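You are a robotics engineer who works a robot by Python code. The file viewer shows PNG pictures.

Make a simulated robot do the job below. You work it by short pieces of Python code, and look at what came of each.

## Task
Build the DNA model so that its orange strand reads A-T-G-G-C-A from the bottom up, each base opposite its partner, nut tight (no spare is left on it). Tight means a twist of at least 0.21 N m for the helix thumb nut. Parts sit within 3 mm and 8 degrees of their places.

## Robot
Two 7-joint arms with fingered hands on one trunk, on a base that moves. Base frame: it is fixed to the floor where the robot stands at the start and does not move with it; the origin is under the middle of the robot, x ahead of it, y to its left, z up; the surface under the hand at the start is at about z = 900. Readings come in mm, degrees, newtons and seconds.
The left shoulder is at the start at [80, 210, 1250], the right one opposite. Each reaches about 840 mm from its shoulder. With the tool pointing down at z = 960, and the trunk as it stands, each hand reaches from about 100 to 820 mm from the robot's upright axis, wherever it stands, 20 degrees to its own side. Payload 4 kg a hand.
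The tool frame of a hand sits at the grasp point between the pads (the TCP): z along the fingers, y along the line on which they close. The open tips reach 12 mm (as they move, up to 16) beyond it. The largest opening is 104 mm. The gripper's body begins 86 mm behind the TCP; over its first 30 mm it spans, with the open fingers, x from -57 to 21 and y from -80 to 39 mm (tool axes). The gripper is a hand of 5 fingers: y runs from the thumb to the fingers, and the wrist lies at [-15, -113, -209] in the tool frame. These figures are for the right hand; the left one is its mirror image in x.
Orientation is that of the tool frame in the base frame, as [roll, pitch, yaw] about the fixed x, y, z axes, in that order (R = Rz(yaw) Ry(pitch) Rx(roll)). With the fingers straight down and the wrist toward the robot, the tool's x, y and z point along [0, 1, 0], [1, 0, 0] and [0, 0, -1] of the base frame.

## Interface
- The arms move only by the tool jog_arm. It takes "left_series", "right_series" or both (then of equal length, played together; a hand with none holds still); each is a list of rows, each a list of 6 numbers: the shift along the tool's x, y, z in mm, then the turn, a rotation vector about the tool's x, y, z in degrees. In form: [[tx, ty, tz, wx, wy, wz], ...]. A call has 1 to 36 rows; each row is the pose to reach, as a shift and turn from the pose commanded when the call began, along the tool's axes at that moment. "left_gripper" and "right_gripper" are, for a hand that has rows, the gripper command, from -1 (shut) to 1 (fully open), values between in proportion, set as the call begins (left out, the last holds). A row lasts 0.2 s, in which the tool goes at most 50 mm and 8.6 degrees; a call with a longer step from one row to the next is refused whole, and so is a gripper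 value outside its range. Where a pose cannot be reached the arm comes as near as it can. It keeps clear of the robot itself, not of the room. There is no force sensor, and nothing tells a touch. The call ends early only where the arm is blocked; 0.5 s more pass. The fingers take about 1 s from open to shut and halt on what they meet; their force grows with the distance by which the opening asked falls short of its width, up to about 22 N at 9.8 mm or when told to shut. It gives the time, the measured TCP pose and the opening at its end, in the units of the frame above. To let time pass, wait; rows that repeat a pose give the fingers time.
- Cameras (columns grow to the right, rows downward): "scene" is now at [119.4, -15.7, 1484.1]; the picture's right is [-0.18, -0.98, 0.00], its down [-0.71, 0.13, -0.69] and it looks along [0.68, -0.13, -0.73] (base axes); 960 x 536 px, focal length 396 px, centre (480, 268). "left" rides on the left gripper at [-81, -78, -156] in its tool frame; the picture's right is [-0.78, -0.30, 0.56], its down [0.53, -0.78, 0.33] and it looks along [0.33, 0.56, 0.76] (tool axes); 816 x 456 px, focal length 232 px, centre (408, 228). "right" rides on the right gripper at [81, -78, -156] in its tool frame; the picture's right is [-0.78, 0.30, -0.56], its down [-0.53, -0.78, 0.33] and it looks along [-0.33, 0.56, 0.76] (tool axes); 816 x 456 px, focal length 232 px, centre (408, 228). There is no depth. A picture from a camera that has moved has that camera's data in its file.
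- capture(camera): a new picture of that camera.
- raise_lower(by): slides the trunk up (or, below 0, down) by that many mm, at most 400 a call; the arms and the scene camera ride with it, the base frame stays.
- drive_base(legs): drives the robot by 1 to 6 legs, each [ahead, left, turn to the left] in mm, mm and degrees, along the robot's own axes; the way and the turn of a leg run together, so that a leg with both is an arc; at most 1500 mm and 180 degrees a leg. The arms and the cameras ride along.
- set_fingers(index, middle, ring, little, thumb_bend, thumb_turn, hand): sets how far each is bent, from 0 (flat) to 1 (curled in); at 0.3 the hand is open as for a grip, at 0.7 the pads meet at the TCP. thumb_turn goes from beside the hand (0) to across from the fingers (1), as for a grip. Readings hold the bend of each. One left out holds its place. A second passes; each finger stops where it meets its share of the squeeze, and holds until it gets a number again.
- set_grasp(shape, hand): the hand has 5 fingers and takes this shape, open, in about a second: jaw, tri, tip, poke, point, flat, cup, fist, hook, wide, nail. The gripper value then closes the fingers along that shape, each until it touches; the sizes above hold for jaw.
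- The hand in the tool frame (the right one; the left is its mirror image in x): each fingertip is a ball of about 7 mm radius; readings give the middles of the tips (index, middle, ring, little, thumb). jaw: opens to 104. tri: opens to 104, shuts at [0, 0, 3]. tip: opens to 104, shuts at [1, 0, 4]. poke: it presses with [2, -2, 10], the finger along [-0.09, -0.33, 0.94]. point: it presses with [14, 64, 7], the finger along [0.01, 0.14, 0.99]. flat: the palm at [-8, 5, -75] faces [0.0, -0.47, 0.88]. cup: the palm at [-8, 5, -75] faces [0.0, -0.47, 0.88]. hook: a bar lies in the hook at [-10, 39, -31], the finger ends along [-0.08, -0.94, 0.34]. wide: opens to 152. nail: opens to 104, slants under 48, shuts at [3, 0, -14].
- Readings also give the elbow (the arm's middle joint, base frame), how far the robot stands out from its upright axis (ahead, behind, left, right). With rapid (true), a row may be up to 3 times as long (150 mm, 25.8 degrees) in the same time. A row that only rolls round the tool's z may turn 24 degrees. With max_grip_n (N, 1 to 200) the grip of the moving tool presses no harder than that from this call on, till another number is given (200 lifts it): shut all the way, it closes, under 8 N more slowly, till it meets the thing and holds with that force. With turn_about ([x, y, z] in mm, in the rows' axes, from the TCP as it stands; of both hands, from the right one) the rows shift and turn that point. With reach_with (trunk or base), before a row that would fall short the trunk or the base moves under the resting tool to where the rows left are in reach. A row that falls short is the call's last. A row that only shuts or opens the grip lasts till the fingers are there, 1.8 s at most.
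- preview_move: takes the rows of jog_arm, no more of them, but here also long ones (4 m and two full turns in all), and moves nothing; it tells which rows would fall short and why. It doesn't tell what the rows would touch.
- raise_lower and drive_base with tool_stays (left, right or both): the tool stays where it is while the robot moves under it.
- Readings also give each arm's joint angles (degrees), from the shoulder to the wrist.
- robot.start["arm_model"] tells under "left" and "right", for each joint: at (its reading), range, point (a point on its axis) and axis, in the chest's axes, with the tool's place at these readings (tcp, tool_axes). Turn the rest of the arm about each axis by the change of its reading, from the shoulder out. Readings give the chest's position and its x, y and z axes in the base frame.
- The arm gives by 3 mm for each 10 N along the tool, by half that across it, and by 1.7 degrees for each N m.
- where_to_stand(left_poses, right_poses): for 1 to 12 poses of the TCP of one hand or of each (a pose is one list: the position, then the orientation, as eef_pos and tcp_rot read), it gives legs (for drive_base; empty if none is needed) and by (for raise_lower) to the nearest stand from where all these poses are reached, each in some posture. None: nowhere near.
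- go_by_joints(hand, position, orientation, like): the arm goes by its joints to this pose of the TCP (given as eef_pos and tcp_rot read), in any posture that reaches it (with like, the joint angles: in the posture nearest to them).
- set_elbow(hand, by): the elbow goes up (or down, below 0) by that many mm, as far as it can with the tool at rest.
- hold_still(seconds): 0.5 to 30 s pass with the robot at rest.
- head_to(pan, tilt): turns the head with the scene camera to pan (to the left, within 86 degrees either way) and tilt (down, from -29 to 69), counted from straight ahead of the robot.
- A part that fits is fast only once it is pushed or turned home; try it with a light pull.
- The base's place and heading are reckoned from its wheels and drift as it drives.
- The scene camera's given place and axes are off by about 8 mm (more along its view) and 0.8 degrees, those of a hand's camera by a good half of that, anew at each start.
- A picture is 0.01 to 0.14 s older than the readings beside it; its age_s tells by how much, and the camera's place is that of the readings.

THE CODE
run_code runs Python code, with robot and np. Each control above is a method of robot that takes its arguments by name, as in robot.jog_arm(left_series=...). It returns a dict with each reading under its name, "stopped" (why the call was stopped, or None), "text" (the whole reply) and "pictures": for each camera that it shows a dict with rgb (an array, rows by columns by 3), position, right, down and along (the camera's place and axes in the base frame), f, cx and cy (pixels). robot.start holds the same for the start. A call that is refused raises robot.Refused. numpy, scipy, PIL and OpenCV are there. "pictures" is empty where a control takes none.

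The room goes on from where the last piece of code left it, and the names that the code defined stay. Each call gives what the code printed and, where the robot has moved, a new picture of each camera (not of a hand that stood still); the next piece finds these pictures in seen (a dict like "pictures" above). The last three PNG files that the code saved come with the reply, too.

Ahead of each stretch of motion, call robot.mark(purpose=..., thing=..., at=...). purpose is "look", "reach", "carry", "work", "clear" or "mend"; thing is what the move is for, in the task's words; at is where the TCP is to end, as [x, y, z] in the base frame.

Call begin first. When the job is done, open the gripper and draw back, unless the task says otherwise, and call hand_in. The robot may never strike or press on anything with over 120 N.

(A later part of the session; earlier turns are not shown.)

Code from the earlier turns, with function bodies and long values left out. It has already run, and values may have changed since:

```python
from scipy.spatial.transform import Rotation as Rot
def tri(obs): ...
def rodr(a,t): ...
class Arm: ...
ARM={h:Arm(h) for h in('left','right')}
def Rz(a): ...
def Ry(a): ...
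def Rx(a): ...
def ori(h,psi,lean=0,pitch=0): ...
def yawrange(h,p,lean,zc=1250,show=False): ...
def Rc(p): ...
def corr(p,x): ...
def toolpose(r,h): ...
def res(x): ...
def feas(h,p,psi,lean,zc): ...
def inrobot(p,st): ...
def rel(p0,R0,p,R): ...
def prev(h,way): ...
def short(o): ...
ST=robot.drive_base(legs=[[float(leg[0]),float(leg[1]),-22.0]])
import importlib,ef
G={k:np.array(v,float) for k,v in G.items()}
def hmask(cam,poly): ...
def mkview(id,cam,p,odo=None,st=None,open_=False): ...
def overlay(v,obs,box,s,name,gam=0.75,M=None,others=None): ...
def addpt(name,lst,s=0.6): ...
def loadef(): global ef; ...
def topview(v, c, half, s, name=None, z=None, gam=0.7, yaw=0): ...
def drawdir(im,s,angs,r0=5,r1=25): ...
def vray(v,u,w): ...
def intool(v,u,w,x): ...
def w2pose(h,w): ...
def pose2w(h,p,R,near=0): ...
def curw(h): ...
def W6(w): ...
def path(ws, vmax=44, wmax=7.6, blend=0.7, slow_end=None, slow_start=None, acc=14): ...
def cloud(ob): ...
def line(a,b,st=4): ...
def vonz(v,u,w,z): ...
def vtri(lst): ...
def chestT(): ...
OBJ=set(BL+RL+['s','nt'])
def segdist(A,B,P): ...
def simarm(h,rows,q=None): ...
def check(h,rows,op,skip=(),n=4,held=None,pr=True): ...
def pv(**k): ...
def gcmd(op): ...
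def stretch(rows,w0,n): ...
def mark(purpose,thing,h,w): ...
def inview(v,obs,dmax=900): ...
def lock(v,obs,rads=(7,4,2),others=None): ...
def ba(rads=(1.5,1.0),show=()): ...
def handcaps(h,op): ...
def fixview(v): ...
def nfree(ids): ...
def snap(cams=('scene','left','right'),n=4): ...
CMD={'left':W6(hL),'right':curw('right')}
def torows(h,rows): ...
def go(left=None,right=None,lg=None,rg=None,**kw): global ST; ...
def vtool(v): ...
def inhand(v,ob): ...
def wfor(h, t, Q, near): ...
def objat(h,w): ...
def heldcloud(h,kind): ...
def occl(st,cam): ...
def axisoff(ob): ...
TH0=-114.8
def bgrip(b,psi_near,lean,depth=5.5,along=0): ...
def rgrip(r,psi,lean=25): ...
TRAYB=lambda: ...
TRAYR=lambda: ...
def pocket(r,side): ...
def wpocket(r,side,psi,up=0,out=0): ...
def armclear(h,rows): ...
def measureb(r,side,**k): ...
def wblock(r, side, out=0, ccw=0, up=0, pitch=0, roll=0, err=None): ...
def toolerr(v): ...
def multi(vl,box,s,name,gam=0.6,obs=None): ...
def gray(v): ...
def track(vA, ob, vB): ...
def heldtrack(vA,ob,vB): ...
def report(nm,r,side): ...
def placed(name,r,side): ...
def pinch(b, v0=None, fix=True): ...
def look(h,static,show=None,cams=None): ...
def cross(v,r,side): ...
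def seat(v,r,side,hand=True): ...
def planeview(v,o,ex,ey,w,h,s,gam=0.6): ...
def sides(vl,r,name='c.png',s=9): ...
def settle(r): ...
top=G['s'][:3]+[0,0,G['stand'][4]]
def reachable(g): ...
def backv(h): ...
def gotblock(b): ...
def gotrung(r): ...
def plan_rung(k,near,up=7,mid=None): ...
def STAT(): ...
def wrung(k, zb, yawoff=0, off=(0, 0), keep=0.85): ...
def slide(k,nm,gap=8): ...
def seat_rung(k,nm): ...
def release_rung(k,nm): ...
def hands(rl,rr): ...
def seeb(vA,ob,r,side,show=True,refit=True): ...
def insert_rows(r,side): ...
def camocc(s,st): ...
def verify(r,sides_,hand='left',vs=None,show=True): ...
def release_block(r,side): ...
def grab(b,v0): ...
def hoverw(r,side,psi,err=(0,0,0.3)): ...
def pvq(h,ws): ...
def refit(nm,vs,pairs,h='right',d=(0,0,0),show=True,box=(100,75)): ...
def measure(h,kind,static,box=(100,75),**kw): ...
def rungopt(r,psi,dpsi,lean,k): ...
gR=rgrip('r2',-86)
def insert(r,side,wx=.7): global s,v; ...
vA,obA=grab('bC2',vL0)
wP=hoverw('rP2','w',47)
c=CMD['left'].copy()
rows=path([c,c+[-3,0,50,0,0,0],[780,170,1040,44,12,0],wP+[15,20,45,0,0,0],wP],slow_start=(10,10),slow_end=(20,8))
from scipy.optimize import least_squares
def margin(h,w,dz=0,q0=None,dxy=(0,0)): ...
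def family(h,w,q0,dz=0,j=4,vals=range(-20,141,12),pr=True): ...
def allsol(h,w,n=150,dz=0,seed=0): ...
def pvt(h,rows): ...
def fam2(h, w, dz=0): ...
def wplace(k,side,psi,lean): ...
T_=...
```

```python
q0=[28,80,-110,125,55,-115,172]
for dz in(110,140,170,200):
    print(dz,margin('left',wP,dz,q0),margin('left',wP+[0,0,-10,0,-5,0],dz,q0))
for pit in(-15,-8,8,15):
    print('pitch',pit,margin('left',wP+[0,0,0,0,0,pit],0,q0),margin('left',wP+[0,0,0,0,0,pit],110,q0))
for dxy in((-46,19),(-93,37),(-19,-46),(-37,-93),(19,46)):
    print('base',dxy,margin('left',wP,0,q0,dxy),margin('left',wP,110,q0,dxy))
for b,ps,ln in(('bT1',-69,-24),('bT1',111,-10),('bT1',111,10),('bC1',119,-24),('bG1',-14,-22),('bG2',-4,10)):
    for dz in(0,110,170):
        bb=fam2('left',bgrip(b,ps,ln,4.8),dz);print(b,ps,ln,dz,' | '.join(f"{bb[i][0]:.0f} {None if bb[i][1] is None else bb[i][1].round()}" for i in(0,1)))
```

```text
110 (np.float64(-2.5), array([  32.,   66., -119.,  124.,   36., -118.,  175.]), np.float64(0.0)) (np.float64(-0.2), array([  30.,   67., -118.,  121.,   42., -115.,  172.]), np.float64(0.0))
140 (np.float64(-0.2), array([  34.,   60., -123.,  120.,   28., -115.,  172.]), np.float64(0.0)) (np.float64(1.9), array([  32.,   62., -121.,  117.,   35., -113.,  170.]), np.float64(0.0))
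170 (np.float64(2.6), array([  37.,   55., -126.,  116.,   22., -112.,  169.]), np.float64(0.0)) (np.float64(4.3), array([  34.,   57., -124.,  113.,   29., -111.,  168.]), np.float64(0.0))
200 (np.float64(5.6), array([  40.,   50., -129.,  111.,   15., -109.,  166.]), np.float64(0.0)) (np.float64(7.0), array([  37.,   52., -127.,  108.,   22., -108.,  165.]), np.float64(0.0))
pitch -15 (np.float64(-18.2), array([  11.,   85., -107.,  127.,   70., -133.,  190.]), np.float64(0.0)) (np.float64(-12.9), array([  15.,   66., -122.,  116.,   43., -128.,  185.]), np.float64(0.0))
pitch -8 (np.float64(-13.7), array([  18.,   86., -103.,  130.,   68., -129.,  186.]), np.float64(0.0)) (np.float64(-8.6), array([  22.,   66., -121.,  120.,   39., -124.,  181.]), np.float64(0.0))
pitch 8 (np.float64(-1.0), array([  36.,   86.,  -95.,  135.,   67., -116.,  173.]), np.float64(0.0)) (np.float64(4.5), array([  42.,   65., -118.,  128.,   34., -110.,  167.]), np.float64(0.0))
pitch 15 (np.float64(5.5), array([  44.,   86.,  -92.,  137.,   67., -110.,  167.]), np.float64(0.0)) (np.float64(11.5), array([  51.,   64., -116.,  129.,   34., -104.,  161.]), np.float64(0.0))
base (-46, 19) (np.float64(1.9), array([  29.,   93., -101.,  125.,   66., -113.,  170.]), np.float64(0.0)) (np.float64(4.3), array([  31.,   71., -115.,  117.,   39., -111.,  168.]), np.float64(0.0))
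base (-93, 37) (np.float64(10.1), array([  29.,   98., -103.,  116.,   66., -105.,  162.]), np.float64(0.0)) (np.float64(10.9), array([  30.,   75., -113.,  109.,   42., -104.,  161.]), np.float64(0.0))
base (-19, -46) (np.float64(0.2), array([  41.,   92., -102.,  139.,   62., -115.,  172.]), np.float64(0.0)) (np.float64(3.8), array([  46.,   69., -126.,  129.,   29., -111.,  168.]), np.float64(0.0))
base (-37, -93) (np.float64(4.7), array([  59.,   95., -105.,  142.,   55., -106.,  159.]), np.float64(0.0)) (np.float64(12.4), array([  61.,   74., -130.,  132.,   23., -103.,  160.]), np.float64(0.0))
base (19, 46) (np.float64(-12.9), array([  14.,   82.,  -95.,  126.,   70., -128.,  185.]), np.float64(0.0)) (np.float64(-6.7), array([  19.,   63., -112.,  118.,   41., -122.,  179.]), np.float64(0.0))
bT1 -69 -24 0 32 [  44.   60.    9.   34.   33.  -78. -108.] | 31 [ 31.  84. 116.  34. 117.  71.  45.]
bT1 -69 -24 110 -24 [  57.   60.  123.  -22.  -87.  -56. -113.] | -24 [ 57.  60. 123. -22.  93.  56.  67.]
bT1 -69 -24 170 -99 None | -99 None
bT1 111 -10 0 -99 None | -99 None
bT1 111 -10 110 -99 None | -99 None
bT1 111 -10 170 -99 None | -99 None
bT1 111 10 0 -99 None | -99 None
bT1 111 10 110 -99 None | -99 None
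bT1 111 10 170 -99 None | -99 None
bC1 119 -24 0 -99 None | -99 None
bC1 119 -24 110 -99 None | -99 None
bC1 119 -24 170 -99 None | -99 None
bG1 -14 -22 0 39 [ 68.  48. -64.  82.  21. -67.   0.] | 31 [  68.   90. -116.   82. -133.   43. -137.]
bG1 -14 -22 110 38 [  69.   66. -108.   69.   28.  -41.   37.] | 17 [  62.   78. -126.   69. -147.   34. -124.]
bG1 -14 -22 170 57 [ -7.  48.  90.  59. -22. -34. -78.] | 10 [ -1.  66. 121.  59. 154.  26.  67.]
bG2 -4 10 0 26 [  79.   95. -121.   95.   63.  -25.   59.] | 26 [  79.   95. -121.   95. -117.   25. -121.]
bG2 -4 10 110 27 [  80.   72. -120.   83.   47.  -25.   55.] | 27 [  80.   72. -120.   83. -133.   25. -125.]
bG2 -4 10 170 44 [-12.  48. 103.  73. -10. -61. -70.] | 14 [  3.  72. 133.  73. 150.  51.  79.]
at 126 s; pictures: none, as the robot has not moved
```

```python
DZ=[0]
def chestT():return np.array(ST['chest position'])+[0,0,DZ[0]],np.array(ST['chest axes']).T
def simp(h,ws,q=None,pr=True,**k):
    r_=path(ws,**k);sm=simarm(h,r_,q);A=ARM[h]
    m=[min((x[0]-A.rng[:,0]).min(),(A.rng[:,1]-x[0]).min()) for x in sm]
    if pr:print(len(r_),'err',round(max(x[1] for x in sm),1),'min margin',round(min(m),1),'max q4',round(max(x[0][3] for x in sm)),'end',sm[-1][0].round(),sm[-1][3].round())
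    return sm[-1][0]
for dz in(180,200,215):
    DZ[0]=dz;c2=c+[0,0,dz,0,0,0];print('dz',dz)
    q=simp('left',[c2,[780,170,1100,44,12,0],wP+[15,20,50,0,0,0],wP,wP+[0,0,-10,0,-5,0]])
    g2=bgrip('bG2',-4,10,4.8);q=simp('left',[wP,wP+[0,20,60,0,0,0],g2+[0,0,60,0,0,0],g2],q)
    k3o=wplace(3,'o',-97,13);q=simp('left',[g2,g2+[0,0,60,0,0,0],k3o+[40,20,50,0,0,0],k3o],q)
    cr=CMD['right']+[0,0,dz,0,0,0];T=np.r_[top[:2],top[2]+26,99,25,0];D=T.copy();D[2]=G['s'][2]+27*4-8
    q=simp('right',[cr,gR]);q=simp('right',[gR,gR+[0,0,70,0,0,0],[615,(gR[1]+T[1])/2-60,1095,6,25,0],T+[0,-100,25,-15,0,0],T],q);q=simp('right',[T,D],q)
DZ[0]=0
for b,ps,ln in(('bC1',-61,-20),('bC3',-15,-20),('bC3',-15,10),('bT1',-69,-24),('bG4',-70,-18)):
    print(b,ps,ln,[(dz,(lambda bb:None if bb[0][1] is None else int(bb[0][1][3]))(fam2('left',bgrip(b,ps,ln,4.8),dz))) for dz in(0,40,80,110,140)])
```

```text
dz 180
13 err 0.0 min margin 1.0 max q4 122 end [  34.   56. -125.  111.   27. -110.  168.] [ 646.  310. 1267.]
12 err 0.1 min margin 1.0 max q4 125 end [  64.   76. -144.   71.   -5.  -11.  129.] [ 613.  445. 1370.]
18 err 0.1 min margin 2.0 max q4 86 end [  46.   90. -133.   85.  -27.   37.  102.] [ 669.  373. 1441.]
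8 err 0.0 min margin 34.1 max q4 97 end [ 64.  32. -83.  69.  -7. -48. 100.] [ 232. -306. 1168.]
29 err 0.0 min margin 25.8 max q4 96 end [-15.  76. -84.  41. 120. -88. -60.] [ 528. -204. 1349.]
6 err 0.1 min margin 23.0 max q4 40 end [-22.  67. -85.  25. 118. -84. -73.] [ 518. -167. 1306.]
dz 200
13 err 0.0 min margin 1.0 max q4 120 end [  35.   54. -127.  108.   25. -107.  167.] [ 640.  311. 1278.]
12 err 0.1 min margin 1.0 max q4 122 end [  64.   72. -143.   67.   -7.  -10.  128.] [ 608.  443. 1369.]
18 err 0.1 min margin 2.5 max q4 83 end [  45.   87. -133.   83.  -29.   36.  101.] [ 670.  372. 1442.]
9 err 0.0 min margin 34.0 max q4 97 end [ 63.  31. -83.  64.  -9. -45. 103.] [ 237. -304. 1186.]
29 err 0.0 min margin 26.0 max q4 94 end [-16.  75. -87.  39. 121. -86. -62.] [ 528. -200. 1365.]
6 err 0.1 min margin 17.4 max q4 38 end [-25.  66. -87.  19. 121. -84. -77.] [ 517. -154. 1322.]
dz 215
13 err 0.0 min margin 1.0 max q4 117 end [  35.   53. -128.  105.   23. -105.  167.] [ 636.  310. 1287.]
12 err 0.1 min margin 1.0 max q4 120 end [  63.   69. -142.   64.  -11.   -9.  131.] [ 606.  439. 1369.]
18 err 0.1 min margin 2.5 max q4 81 end [  46.   84. -132.   81.  -33.   37.  102.] [ 668.  375. 1439.]
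9 err 0.1 min margin 34.1 max q4 97 end [ 61.  31. -82.  61. -10. -42. 105.] [ 242. -302. 1200.]
29 err 0.1 min margin 26.2 max q4 92 end [-17.  74. -89.  37. 123. -85. -64.] [ 528. -196. 1377.]
6 err 0.1 min margin 12.0 max q4 36 end [-28.  65. -88.  14. 124. -84. -80.] [ 515. -140. 1333.]
bC1 -61 -20 [(0, 74), (40, 70), (80, 66), (110, 61), (140, 56)]
bC3 -15 -20 [(0, 26), (40, 18), (80, 5), (110, None), (140, None)]
bC3 -15 10 [(0, 27), (40, 20), (80, 8), (110, None), (140, None)]
bT1 -69 -24 [(0, 34), (40, 28), (80, 19), (110, -22), (140, None)]
bG4 -70 -18 [(0, 73), (40, 70), (80, 65), (110, 61), (140, 55)]
at 126 s; pictures: none, as the robot has not moved
```

```python
def trunk(by,**k):
    global ST
    w0={h:curw(h) for h in CMD};z0=ST['chest position'][2]
    ST=robot.raise_lower(by=by,**k)
    for h in CMD:
        if k.get('tool_stays') not in(h,'both'):CMD[h]=CMD[h]+[0,0,by,0,0,0]
        print(h,'moved',(curw(h)-w0[h]).round(1),'err',(curw(h)-CMD[h]).round(1),'width',ST[h+'_width'])
    print('t',ST['t'],ST['stopped'],ST['chest position'],ST['chest axes'],ST['trunk travel left (down, up)'])
mark('carry','base C','left',wP);trunk(200)
c=CMD['left'].copy()
rows=path([c,[780,175,1105,44,12,0],wP+[15,20,55,0,0,0],wP],slow_end=(20,8))
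o=check('left',rows,20,held=heldcloud('left','b'),n=6);armclear('left',rows);pv(left=np.vstack([rows,wP+[0,0,-12,0,-5,0]]))
for x in simarm('left',rows):print(x[0].round(),round(x[1],1),x[3].round())
```

```text
left moved [ -0.4  -2.1 201.2   0.    0.    0. ] err [-1.5 -2.5  1.2 -0.  -0.1 -0.1] width 14.9
right moved [  2.2  -2.4 199.8   0.    0.    0. ] err [ 1.9  1.2  0.1 -0.1  0.2  0.2] width 49.5
t 128.9 None [250.6, 74.5, 1444.5] [[0.9272, -0.3745, -0.0031], [0.3746, 0.9272, 0.0002], [0.0028, -0.0014, 1.0]] [-820.0, 20.0]
left 15 rows; near: [('held-rP2', (3.7, '', 14)), ('rP2', (10.4, 'ttip', 14)), ('held-rP1', (11.3, '', 14)), ('held-s', (17.5, '', 14)), ('held-bP1w', (20.6, '', 14)), ('bP1w', (24.1, 'itip', 14))] ; ik err 0.1 0.0 q [  37.   54. -130.  111.   19. -108.  171.]
hand/forearm to rod: 246/241 229/226 203/204 173/182 147/164 125/151 100/141 65/135 36/135 26/139 31/133 32/125 32/121 32/117 33/114 | elbow [ 681.  347. 1468.] [ 637.  318. 1277.]
preview: ok
[  29.   92. -122.   61.   65.  -61.  114.] 0.0 [ 696.  293. 1464.]
[  31.   93. -123.   67.   64.  -62.  119.] 0.0 [ 693.  305. 1472.]
[  35.   95. -124.   77.   61.  -63.  126.] 0.0 [ 687.  322. 1482.]
[  38.   97. -126.   88.   57.  -65.  134.] 0.0 [ 680.  339. 1492.]
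[  42.   98. -127.   97.   53.  -68.  142.] 0.0 [ 674.  354. 1498.]
[  43.   98. -128.  106.   49.  -72.  149.] 0.0 [ 670.  362. 1498.]
[  43.   96. -130.  113.   46.  -77.  158.] 0.0 [ 672.  360. 1489.]
[  40.   92. -131.  117.   43.  -83.  166.] 0.0 [ 681.  347. 1468.]
[  39.   83. -130.  120.   39.  -94.  171.] 0.0 [ 683.  340. 1418.]
[  39.   69. -128.  120.   30. -105.  171.] 0.0 [ 667.  339. 1347.]
[  38.   60. -128.  118.   24. -109.  171.] 0.0 [ 652.  330. 1307.]
[  38.   57. -129.  115.   22. -109.  171.] 0.1 [ 645.  325. 1292.]
[  37.   56. -130.  114.   21. -109.  171.] 0.0 [ 643.  323. 1287.]
[  37.   55. -130.  112.   20. -108.  171.] 0.0 [ 640.  320. 1281.]
[  37.   54. -130.  111.   19. -108.  171.] 0.1 [ 637.  318. 1277.]
at 129 s; pictures: scene, right, left
```

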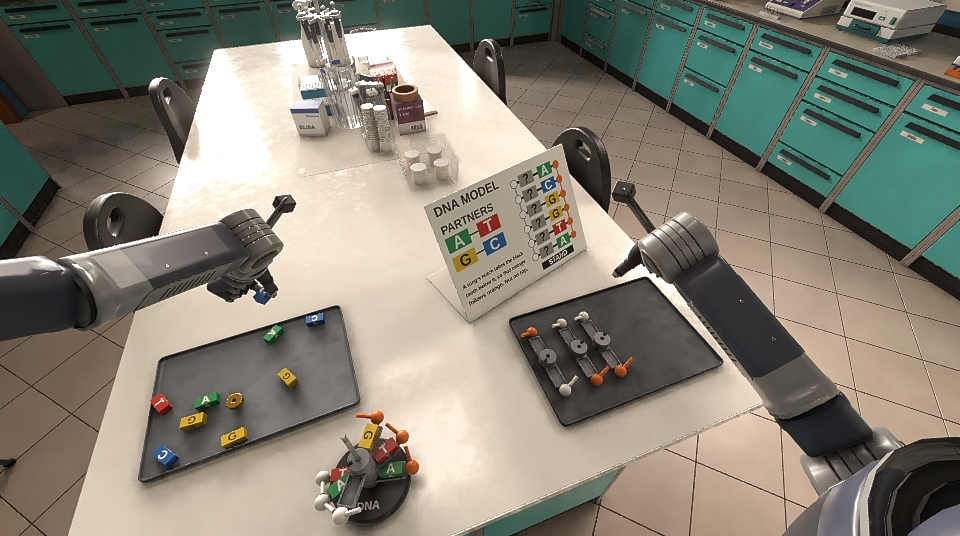

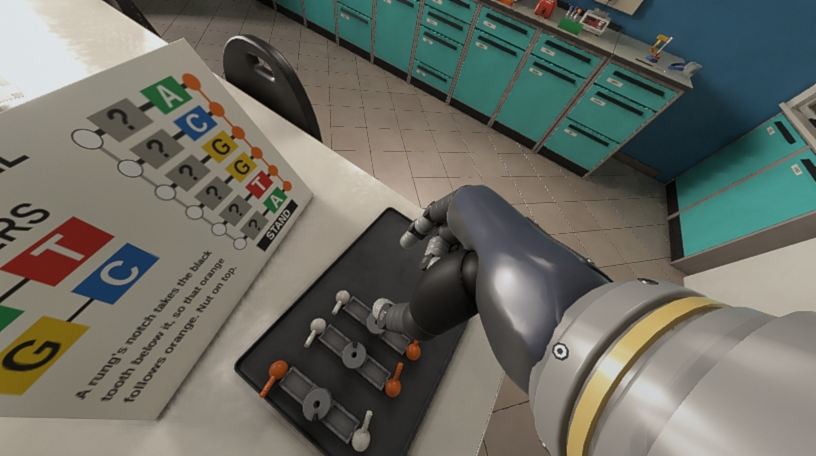

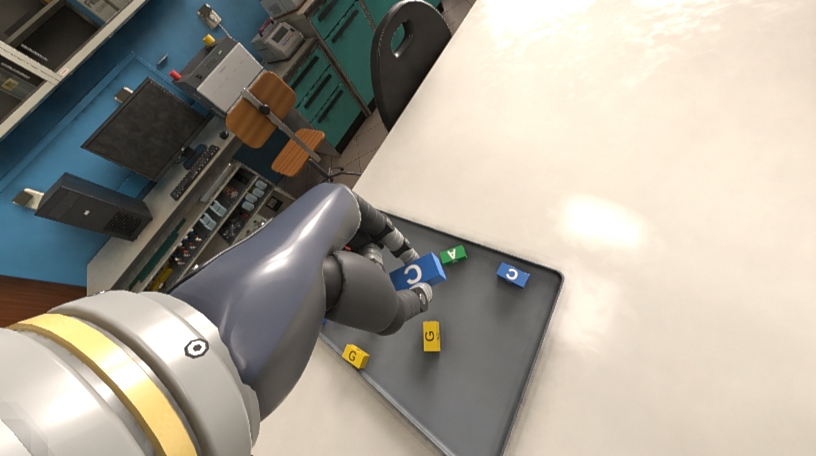

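```python
rows=path([c,[780,175,1105,36,10,0],wP+[15,20,55,-10,-3,0],wP],slow_end=(22,8))
o=check('left',rows,20,held=heldcloud('left','b'),n=4);armclear('left',rows)
if pv(left=np.vstack([rows,wP+[0,0,-12,0,-5,0]])) and o[0][1][0]>2.3:
    go(left=rows);print(ST['left_elbow'])
    v=seeb(vA,obA,'rP2','w');s=cross(v,'rP2','w')
```

```text
left 15 rows; near: [('held-rP2', (3.7, '', 14)), ('rP2', (10.4, 'ttip', 14)), ('held-rP1', (11.3, '', 14)), ('held-s', (17.5, '', 14))] ; ik err 0.1 0.0 q [  37.   54. -130.  111.   19. -108.  171.]
hand/forearm to rod: 246/241 229/226 202/204 173/182 149/166 127/155 98/146 63/140 36/140 30/141 33/136 33/127 33/122 33/118 33/114 | elbow [ 677.  355. 1473.] [ 637.  318. 1277.]
preview: ok
left t 132.4 at [ 613.2  104.5 1010.    48.9   14.2    0.1] err [-1.9 -0.3  1.5 -0.3 -0.  -0.1] width 15.4 q [  45.   46. -129.  112.    9. -111.  161.]
[598.9, 341.0, 1243.2]
['L63']
letter shift px [ 0.95 -1.89] turn -3.14 scale -0.028 match 0.978 -> tool [-0.65  1.61  1.39]
n [-0.9   0.9   0.51  0.19 -0.03  0.06] tool-cmd [-2.49  0.83  0.67 -0.26 -0.1  -0.15] rung [0.5  0.11] 0.25
bH bottom off pocket (out, ccw, up) [ 2.14 -0.15  8.67] yaw -0.01 roll,pitch 0.14 4.9
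['S64']
edges 26 median px 0.176
[26] [0.18 0.27 0.6  0.51 0.71 0.65]
bX bottom off pocket (out, ccw, up) [1.68 0.23 8.41] yaw 2.31 roll,pitch -0.33 6.46
at 132 s; pictures: scene, left, a.png, b.png
```

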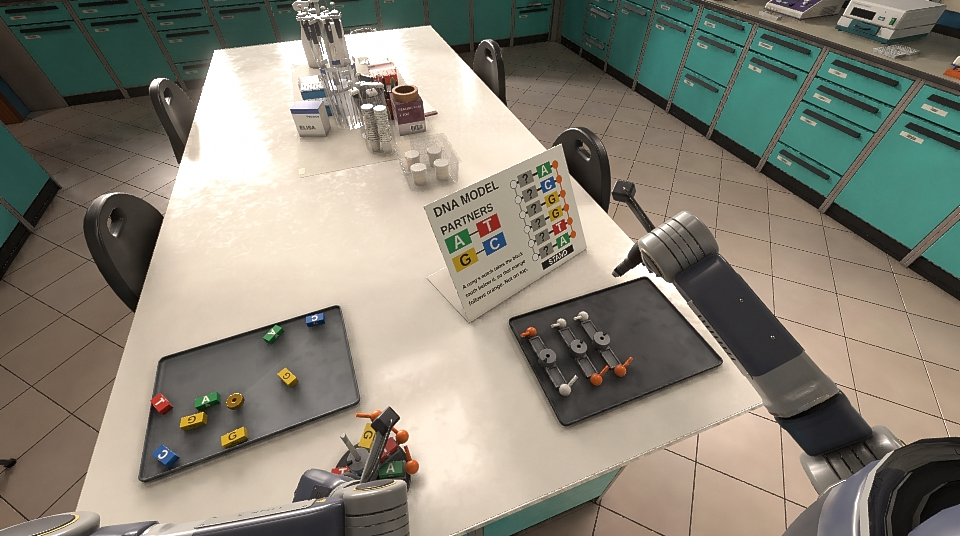

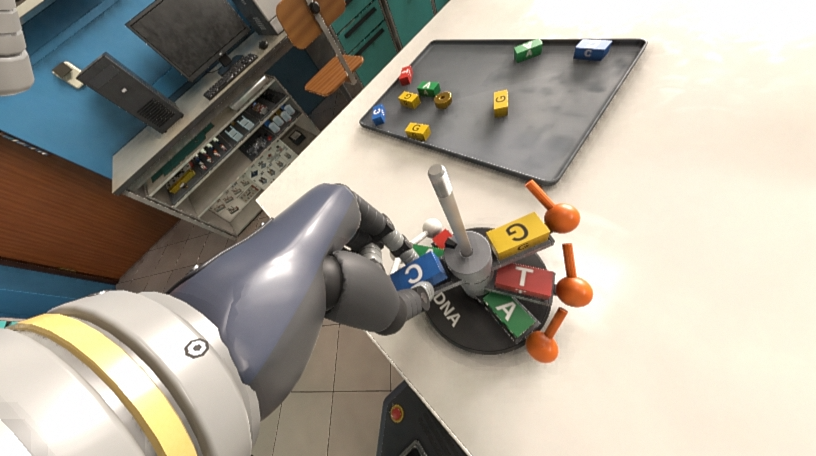

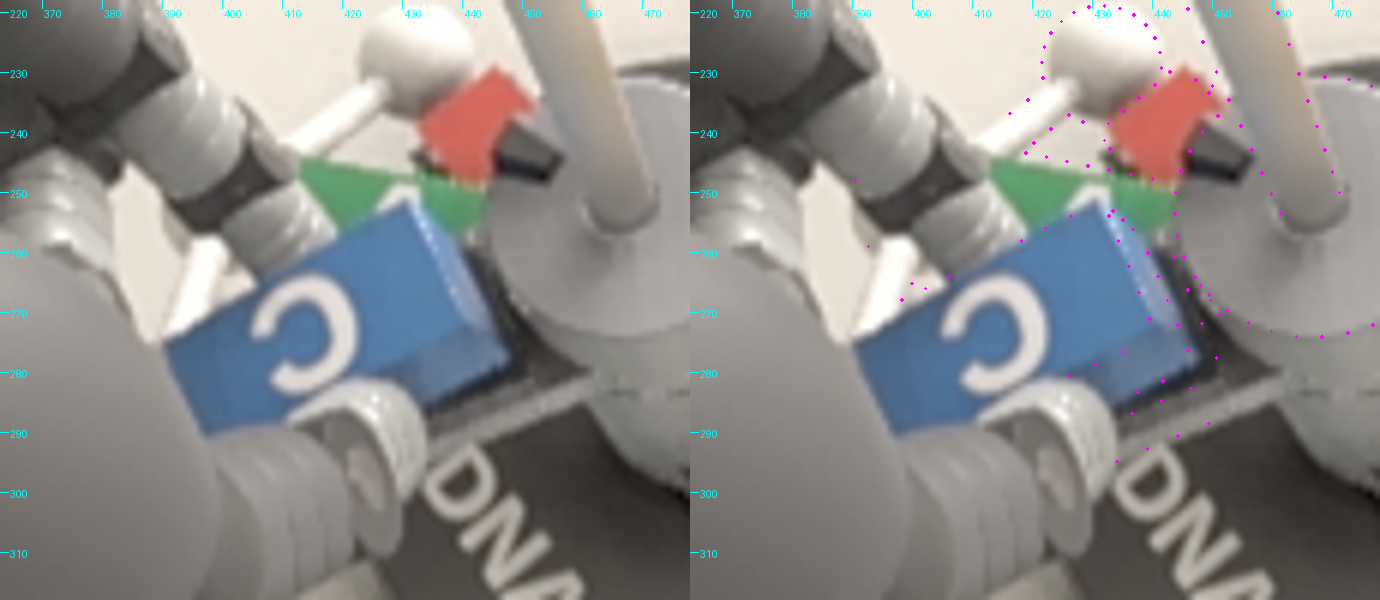

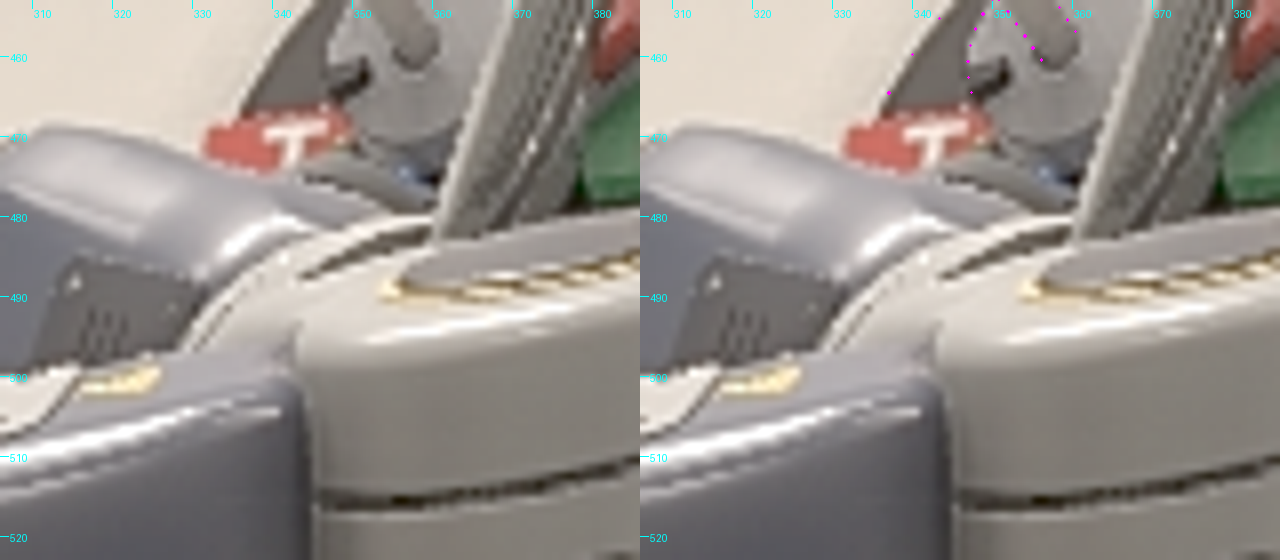

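```python
def handfit(v,r,side,pri=[.7,.7,.5,3,1.5,2]):
    oth=['s']+[o for o in OBJ if o[:2] in('rP','bP')]+['bX'];G['bX']=G['bH'].copy()
    SD,M,rr=ef.fit(G,[(v,'bX')],{'bX':(pri,G['bH'].copy())},rads=(3,2,1.2,1.0),others=oth);print(SD['bX']);report('bX',r,side)
    u=ef.pj(v,ef.campose(v,G),G['bH'][:3]);multi([v,v],(u[0]-35,u[1]-35,u[0]+50,u[1]+35),8,'a.png',obs=[[],oth])
handfit(v,'rP2','w')
```

```text
edges 26 median px 0.108
[0.16 0.23 0.46 0.54 0.85 0.79]
bX bottom off pocket (out, ccw, up) [1.59 0.55 8.57] yaw 3.27 roll,pitch -1.31 6.8
at 132 s; pictures: a.png
```

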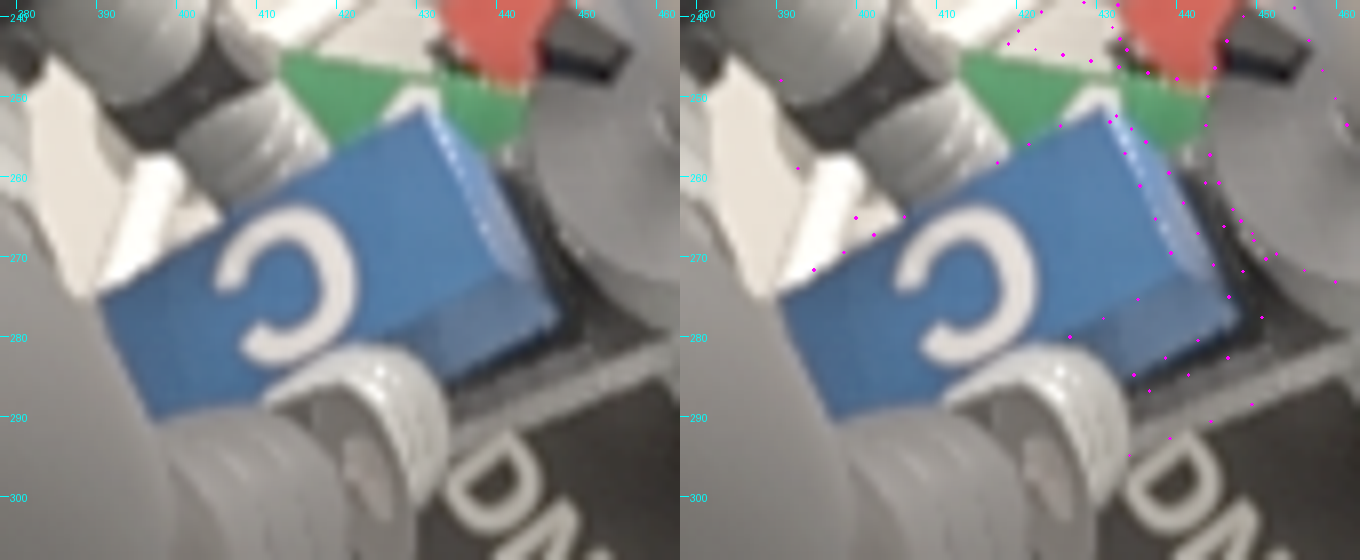

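```python
G['bX'][4:]=G['bX'][4:]*.7+G['bH'][4:]*.3
G['bH'+v['id']]=G['bX'].copy();vA,obA=v,'bH'+v['id']
insert('rP2','w',1.0)
```

```text
[[ 2.6 -2.  -0.9 -3.2 -1.2 -1.2]
 [ 2.3 -1.8 -9.2 -3.3 -6.2 -1. ]]
preview: ok
left t 134.6 at [614.3 103.8 999.3  45.6   7.9  -0.9] err [-3.1  0.7  0.  -0.3 -0.1 -0. ] width 15.3 q [  42.   46. -125.  108.   13. -111.  154.]
['L65']
letter shift px [-0.63  0.18] turn 0.51 scale -0.002 match 0.997 -> tool [ 0.26 -0.16 -0.66]
n [-0.35  0.08  0.47 -0.09 -0.27 -0.23] tool-cmd [-2.94  0.56  1.24 -0.42  0.1  -0.15] rung [0.5  0.11] 0.25
bH bottom off pocket (out, ccw, up) [0.76 0.66 0.38] yaw -0.17 roll,pitch -0.0 0.2
['S66']
rung moved [-0.61 -0.    0.94  0.79 -0.77  0.67] n [-0.69  0.02  0.52 -0.06 -0.14  0.09]
block bottom in rung frame (out,ccw,up) [ 0.54 -0.45 -0.49] tilt [0.08 0.95 0.  ]
at 135 s; pictures: scene, left, a.png, b.png
```

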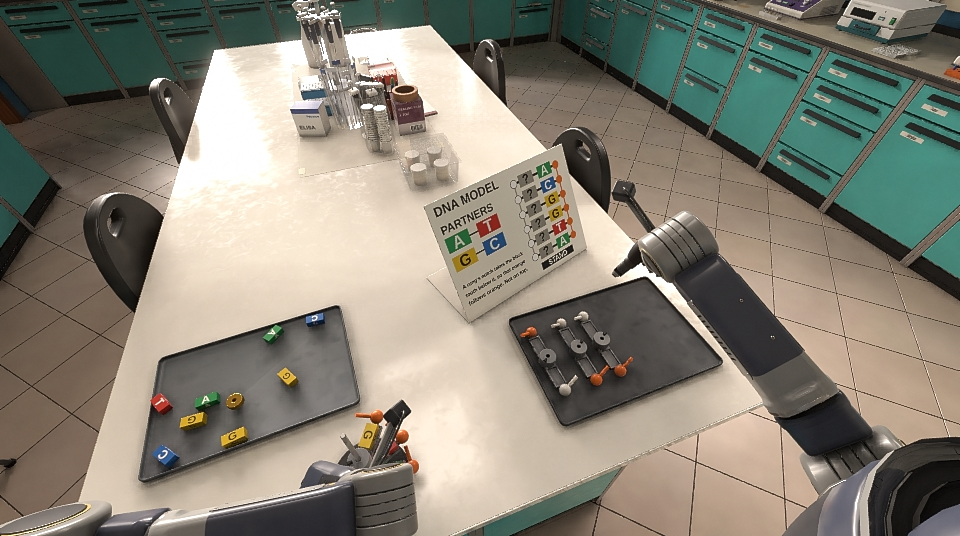

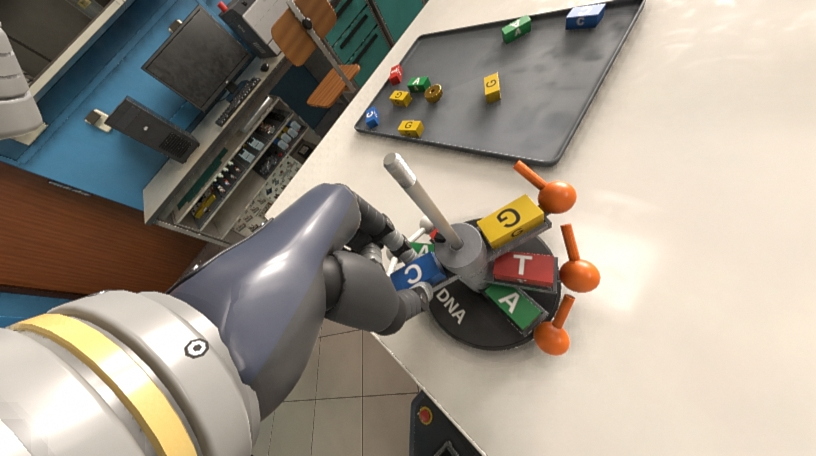

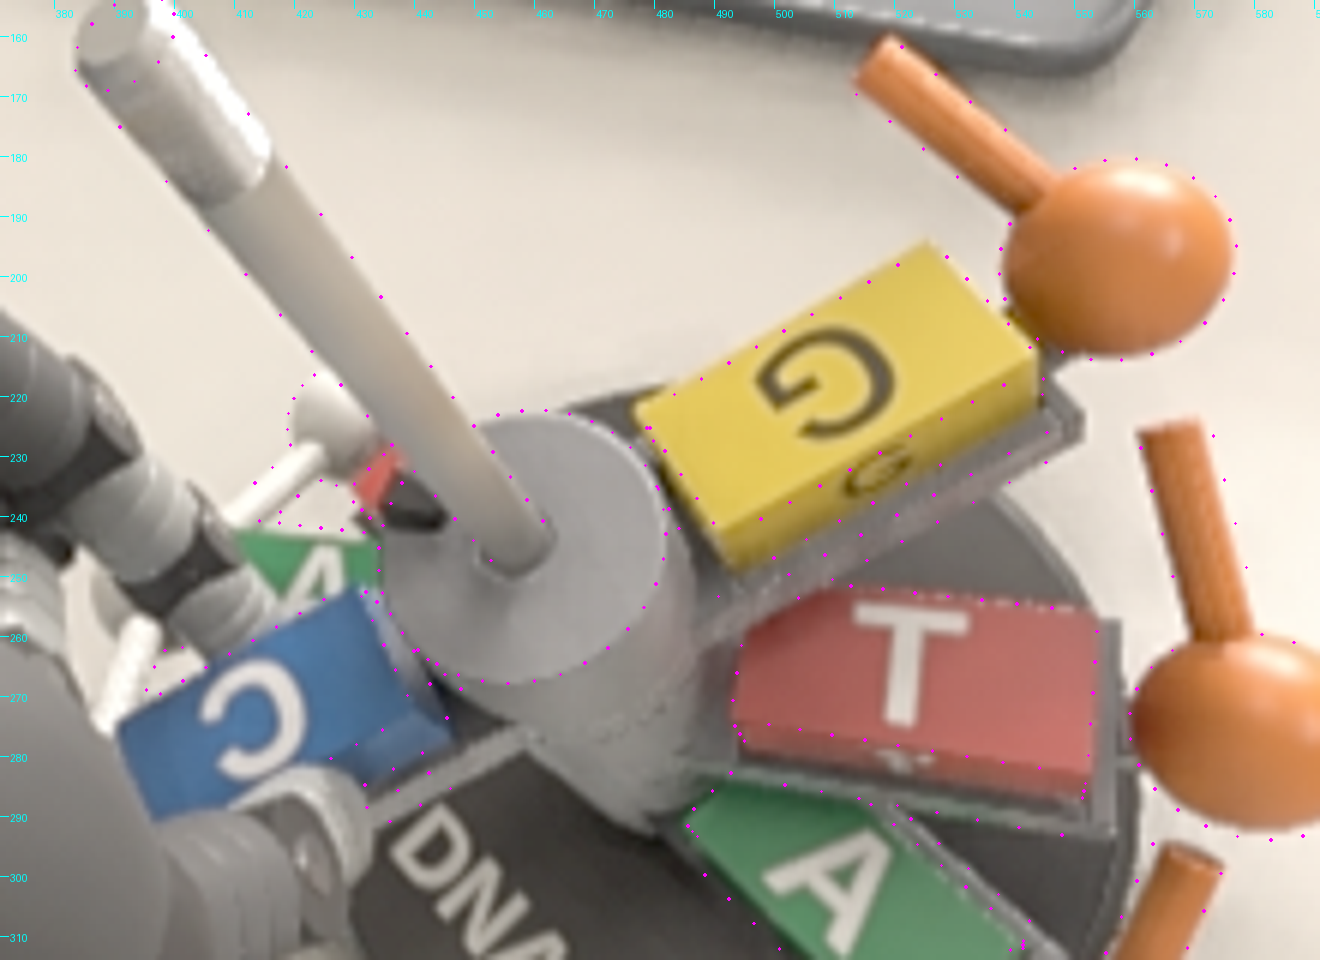

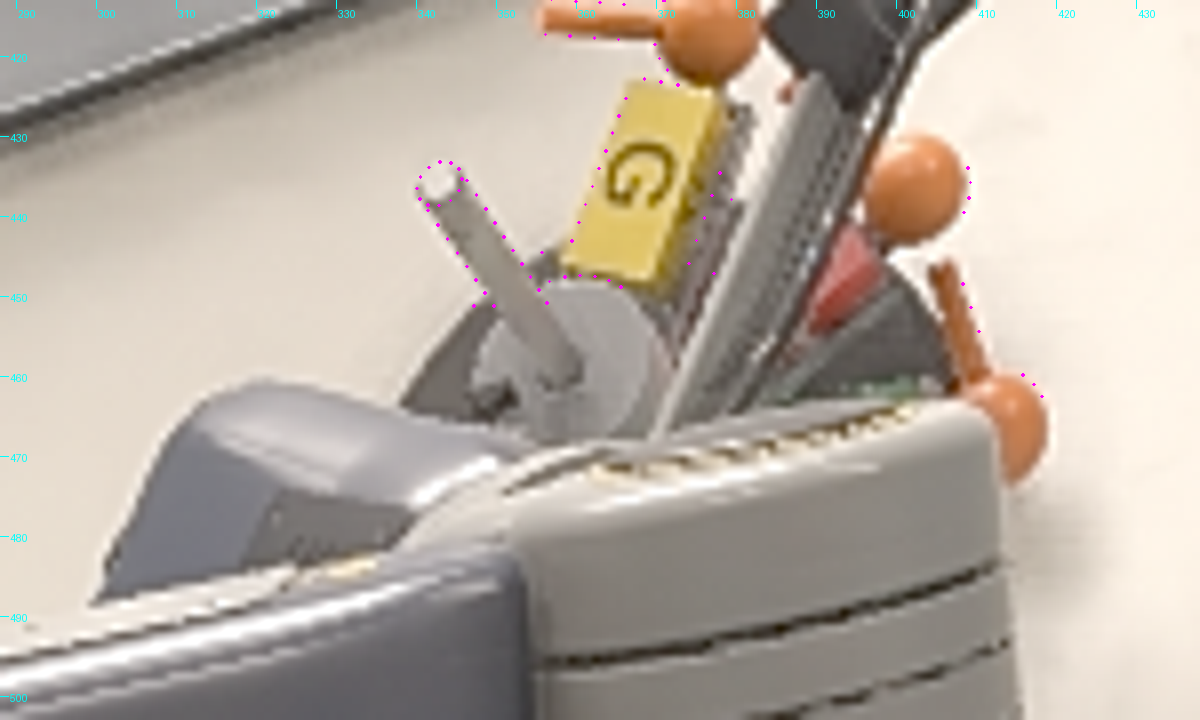

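```python
release_block('rP2','w')
c=CMD['left'].copy()
def simq(h,ws,q,**k):
    r_=path(ws,**k);sm=simarm(h,r_,q);A=ARM[h];Q=np.array([x[0] for x in sm])
    m=np.minimum(Q-A.rng[:,0],A.rng[:,1]-Q).min()
    print('  n',len(r_),'err',round(max(x[1] for x in sm),1),'marg',round(m,1),'min|q6|',round(abs(Q[:,5]).min()),'max step',round(abs(np.diff(Q,axis=0)).max()),'end',Q[-1].round(),sm[-1][3].round());return Q[-1]
for b,ps,ln in(('bG4',-70,5),('bG2',-4,8)):
    print(b);g=bgrip(b,ps,ln,4.8);DZ[0]=0
    q=simq('left',[c,c+backv('left')*45,[740,190,1070,(ps+46)/2,ln,0],g+[0,0,105,0,0,0]],None);DZ[0]=-85
    q=simq('left',[g+[0,0,20,0,0,0],g],q)
    k3o=wplace(3,'o',-97,ln+4);q=simq('left',[g,g+[0,0,60,0,0,0],k3o+[40,20,50,0,0,0],k3o],q)
    g1=bgrip('bC1',-61,-20,4.8);q=simq('left',[k3o,k3o+[20,0,60,0,0,0],g1+[0,0,70,0,0,0],g1],q)
    k3w=wplace(3,'w',-97,-24);q=simq('left',[g1,g1+[0,0,60,0,0,0],[640,200,1090,-90,-22,0],k3w+[-5,20,55,0,0,0],k3w],q)
DZ[0]=0
```

```text
left t 136.1 at [614.1 102.3 998.7  45.6   7.8  -0.9] err [-3.3 -0.8 -0.6 -0.3 -0.2 -0. ] width 30.1 q [  42.   46. -125.  108.   13. -111.  154.]
bG4
  n 19 err 0.1 marg 1.0 min|q6| 3 max step 12 end [  36.   81. -143.   34.    1.   49.   92.] [ 687.  326. 1415.]
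  n 3 err 0.1 marg 3.9 min|q6| 49 max step 2 end [  35.   78. -143.   30.    1.   50.   91.] [ 686.  319. 1311.]
  n 11 err 0.1 marg 3.7 min|q6| 32 max step 11 end [  42.  109. -140.   96.   -3.   32.   89.] [ 658.  346. 1471.]
  n 14 err 0.1 marg 7.3 min|q6| 23 max step 6 end [  75.   82. -136.   61.   -6.   23.   60.] [ 567.  489. 1333.]
  n 15 err 0.1 marg 6.1 min|q6| 4 max step 13 end [  56.   99. -141.  134.   -9.  -29.   57.] [ 636.  416. 1422.]
bG2
  n 11 err 0.1 marg 1.0 min|q6| 16 max step 16 end [  67.   90. -140.   86.   24.  -16.  103.] [ 604.  461. 1459.]
  n 3 err 0.1 marg 7.5 min|q6| 16 max step 2 end [  67.   86. -139.   83.   22.  -16.  102.] [ 603.  462. 1353.]
  n 18 err 0.1 marg 1.4 min|q6| 1 max step 6 end [  38.  110. -145.   93.    5.   36.   85.] [ 662.  327. 1477.]
  n 14 err 0.1 marg 2.6 min|q6| 23 max step 6 end [  73.   84. -140.   61.    4.   23.   53.] [ 576.  483. 1342.]
  n 15 err 0.1 marg 6.7 min|q6| 4 max step 12 end [  60.   96. -138.  134.   -3.  -28.   47.] [ 626.  433. 1405.]
at 136 s; pictures: scene, left
```

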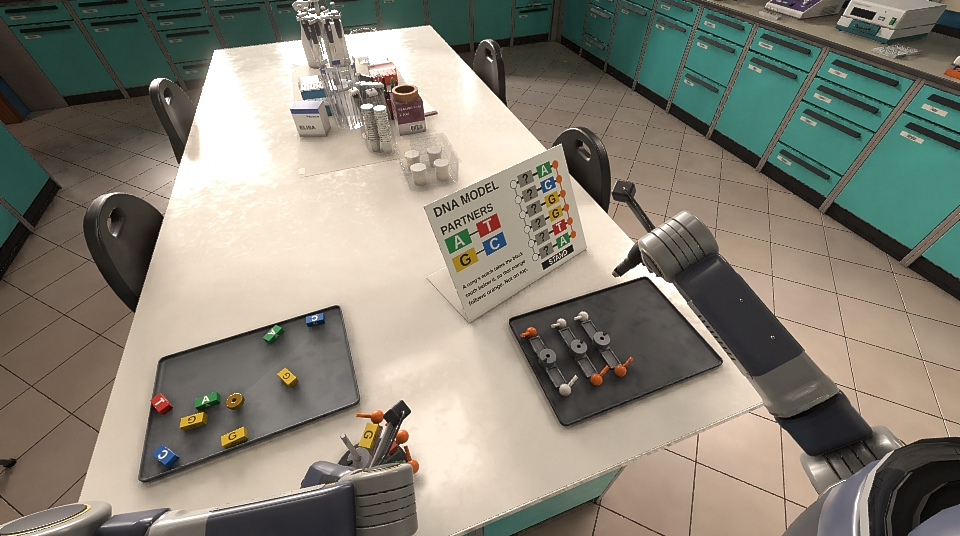

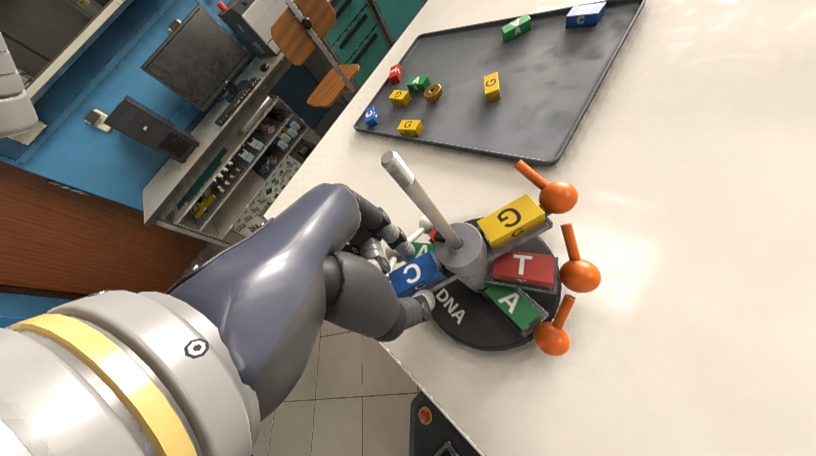

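```python
gL=bgrip('bG4',-70,5,4.8);hL=gL+[0,0,115,0,0,0]
rowsL=path([c,c+backv('left')*45,[735,195,1075,-10,5,0],hL],slow_start=(12,10))
cr=CMD['right'].copy();gR=rgrip('r2',-86);rowsR=path([cr,gR+[0,0,125,0,0,0]])
rowsR=np.vstack([[cr]*(len(rowsL)-len(rowsR)),rowsR])
o=check('left',rowsL,30,n=5);armclear('left',rowsL)
if pv(left=rowsL,right=rowsR) and o[0][1][0]>2:
    mark('reach','base G and fourth rung','left',gL);go(left=rowsL,right=rowsR,rg=gcmd(46));print(ST['left_elbow'])
    trunk(-85)
    (vL0,),pl=look('left',TRAYB());(vR0,),pr=look('right',TRAYR())
    vs=verify('rP2','ow',hand=None)
```

```text
left 20 rows; near: [('bP2w', (2.8, 'ttip', 0)), ('rP2', (9.9, 'ttip', 0)), ('bP1w', (22.6, 'itip', 0)), ('s', (26.8, 'palm', 0)), ('rP1', (28.0, 'itip', 0))] ; ik err 0.1 0.0 q [  36.   83. -145.   36.    3.   49.   92.]
hand/forearm to rod: 27/107 28/114 34/128 33/136 35/136 44/137 58/143 76/152 95/165 111/177 115/186 119/193 123/200 131/212 143/227 158/245 177/266 195/283 207/289 211/290 | elbow [ 605.  453. 1498.] [ 687.  326. 1426.]
preview: ok
left t 140.6 at [ 923.1  151.5 1028.5  -70.     5.2    0. ] err [-3.  -1.1 -3.2 -0.3  0.2  0. ] width 30.0 q [  40.   82. -135.   38.  -11.   48.   96.]
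right t 140.6 at [ 633.4 -468.4 1049.4  -86.1   25.2    0.2] err [ 1.1  3.1  2.  -0.1  0.2  0.2] width 46.4 q [ 68.  38. -82.  88.   3. -65.  93.]
[682.0, 350.3, 1414.5]
left moved [  0.3   1.8 -84.    0.1   0.   -0. ] err [-2.7  0.7 -2.2 -0.2  0.2  0. ] width 30.0
right moved [  0.5   1.9 -85.2   0.    0.1  -0. ] err [ 1.6  5.   1.8 -0.1  0.3  0.2] width 46.4
t 142.2 None [251.0, 75.0, 1360.3] [[0.9272, -0.3746, -0.0027], [0.3746, 0.9272, -0.0002], [0.0025, -0.0008, 1.0]] [-735.0, 105.0]
['L67']
L67 [ 1.26  0.36  0.29  0.1  -0.02 -0.07] tool-cmd [-2.06  0.77 -1.86 -0.19  0.24  0.08]
['R68']
R68 [ 0.24 -0.41  0.76  0.02 -0.08  0.03] tool-cmd [ 2.49  4.23  2.91 -0.06  0.45  0.19]
['S69']
rP2 off axis/height [ 0.07 -0.07  0.33] yaw-nominal 0.55 tilt [0.01 0.14]
[40] q2o bottom off pocket (out, ccw, up) [-0.21  0.05  0.55] yaw -0.22 roll,pitch 0.77 0.6
[40] q2w bottom off pocket (out, ccw, up) [-0.1  -0.36  0.69] yaw -0.74 roll,pitch 0.59 0.47
at 142 s; pictures: scene, right, left, b.png
```

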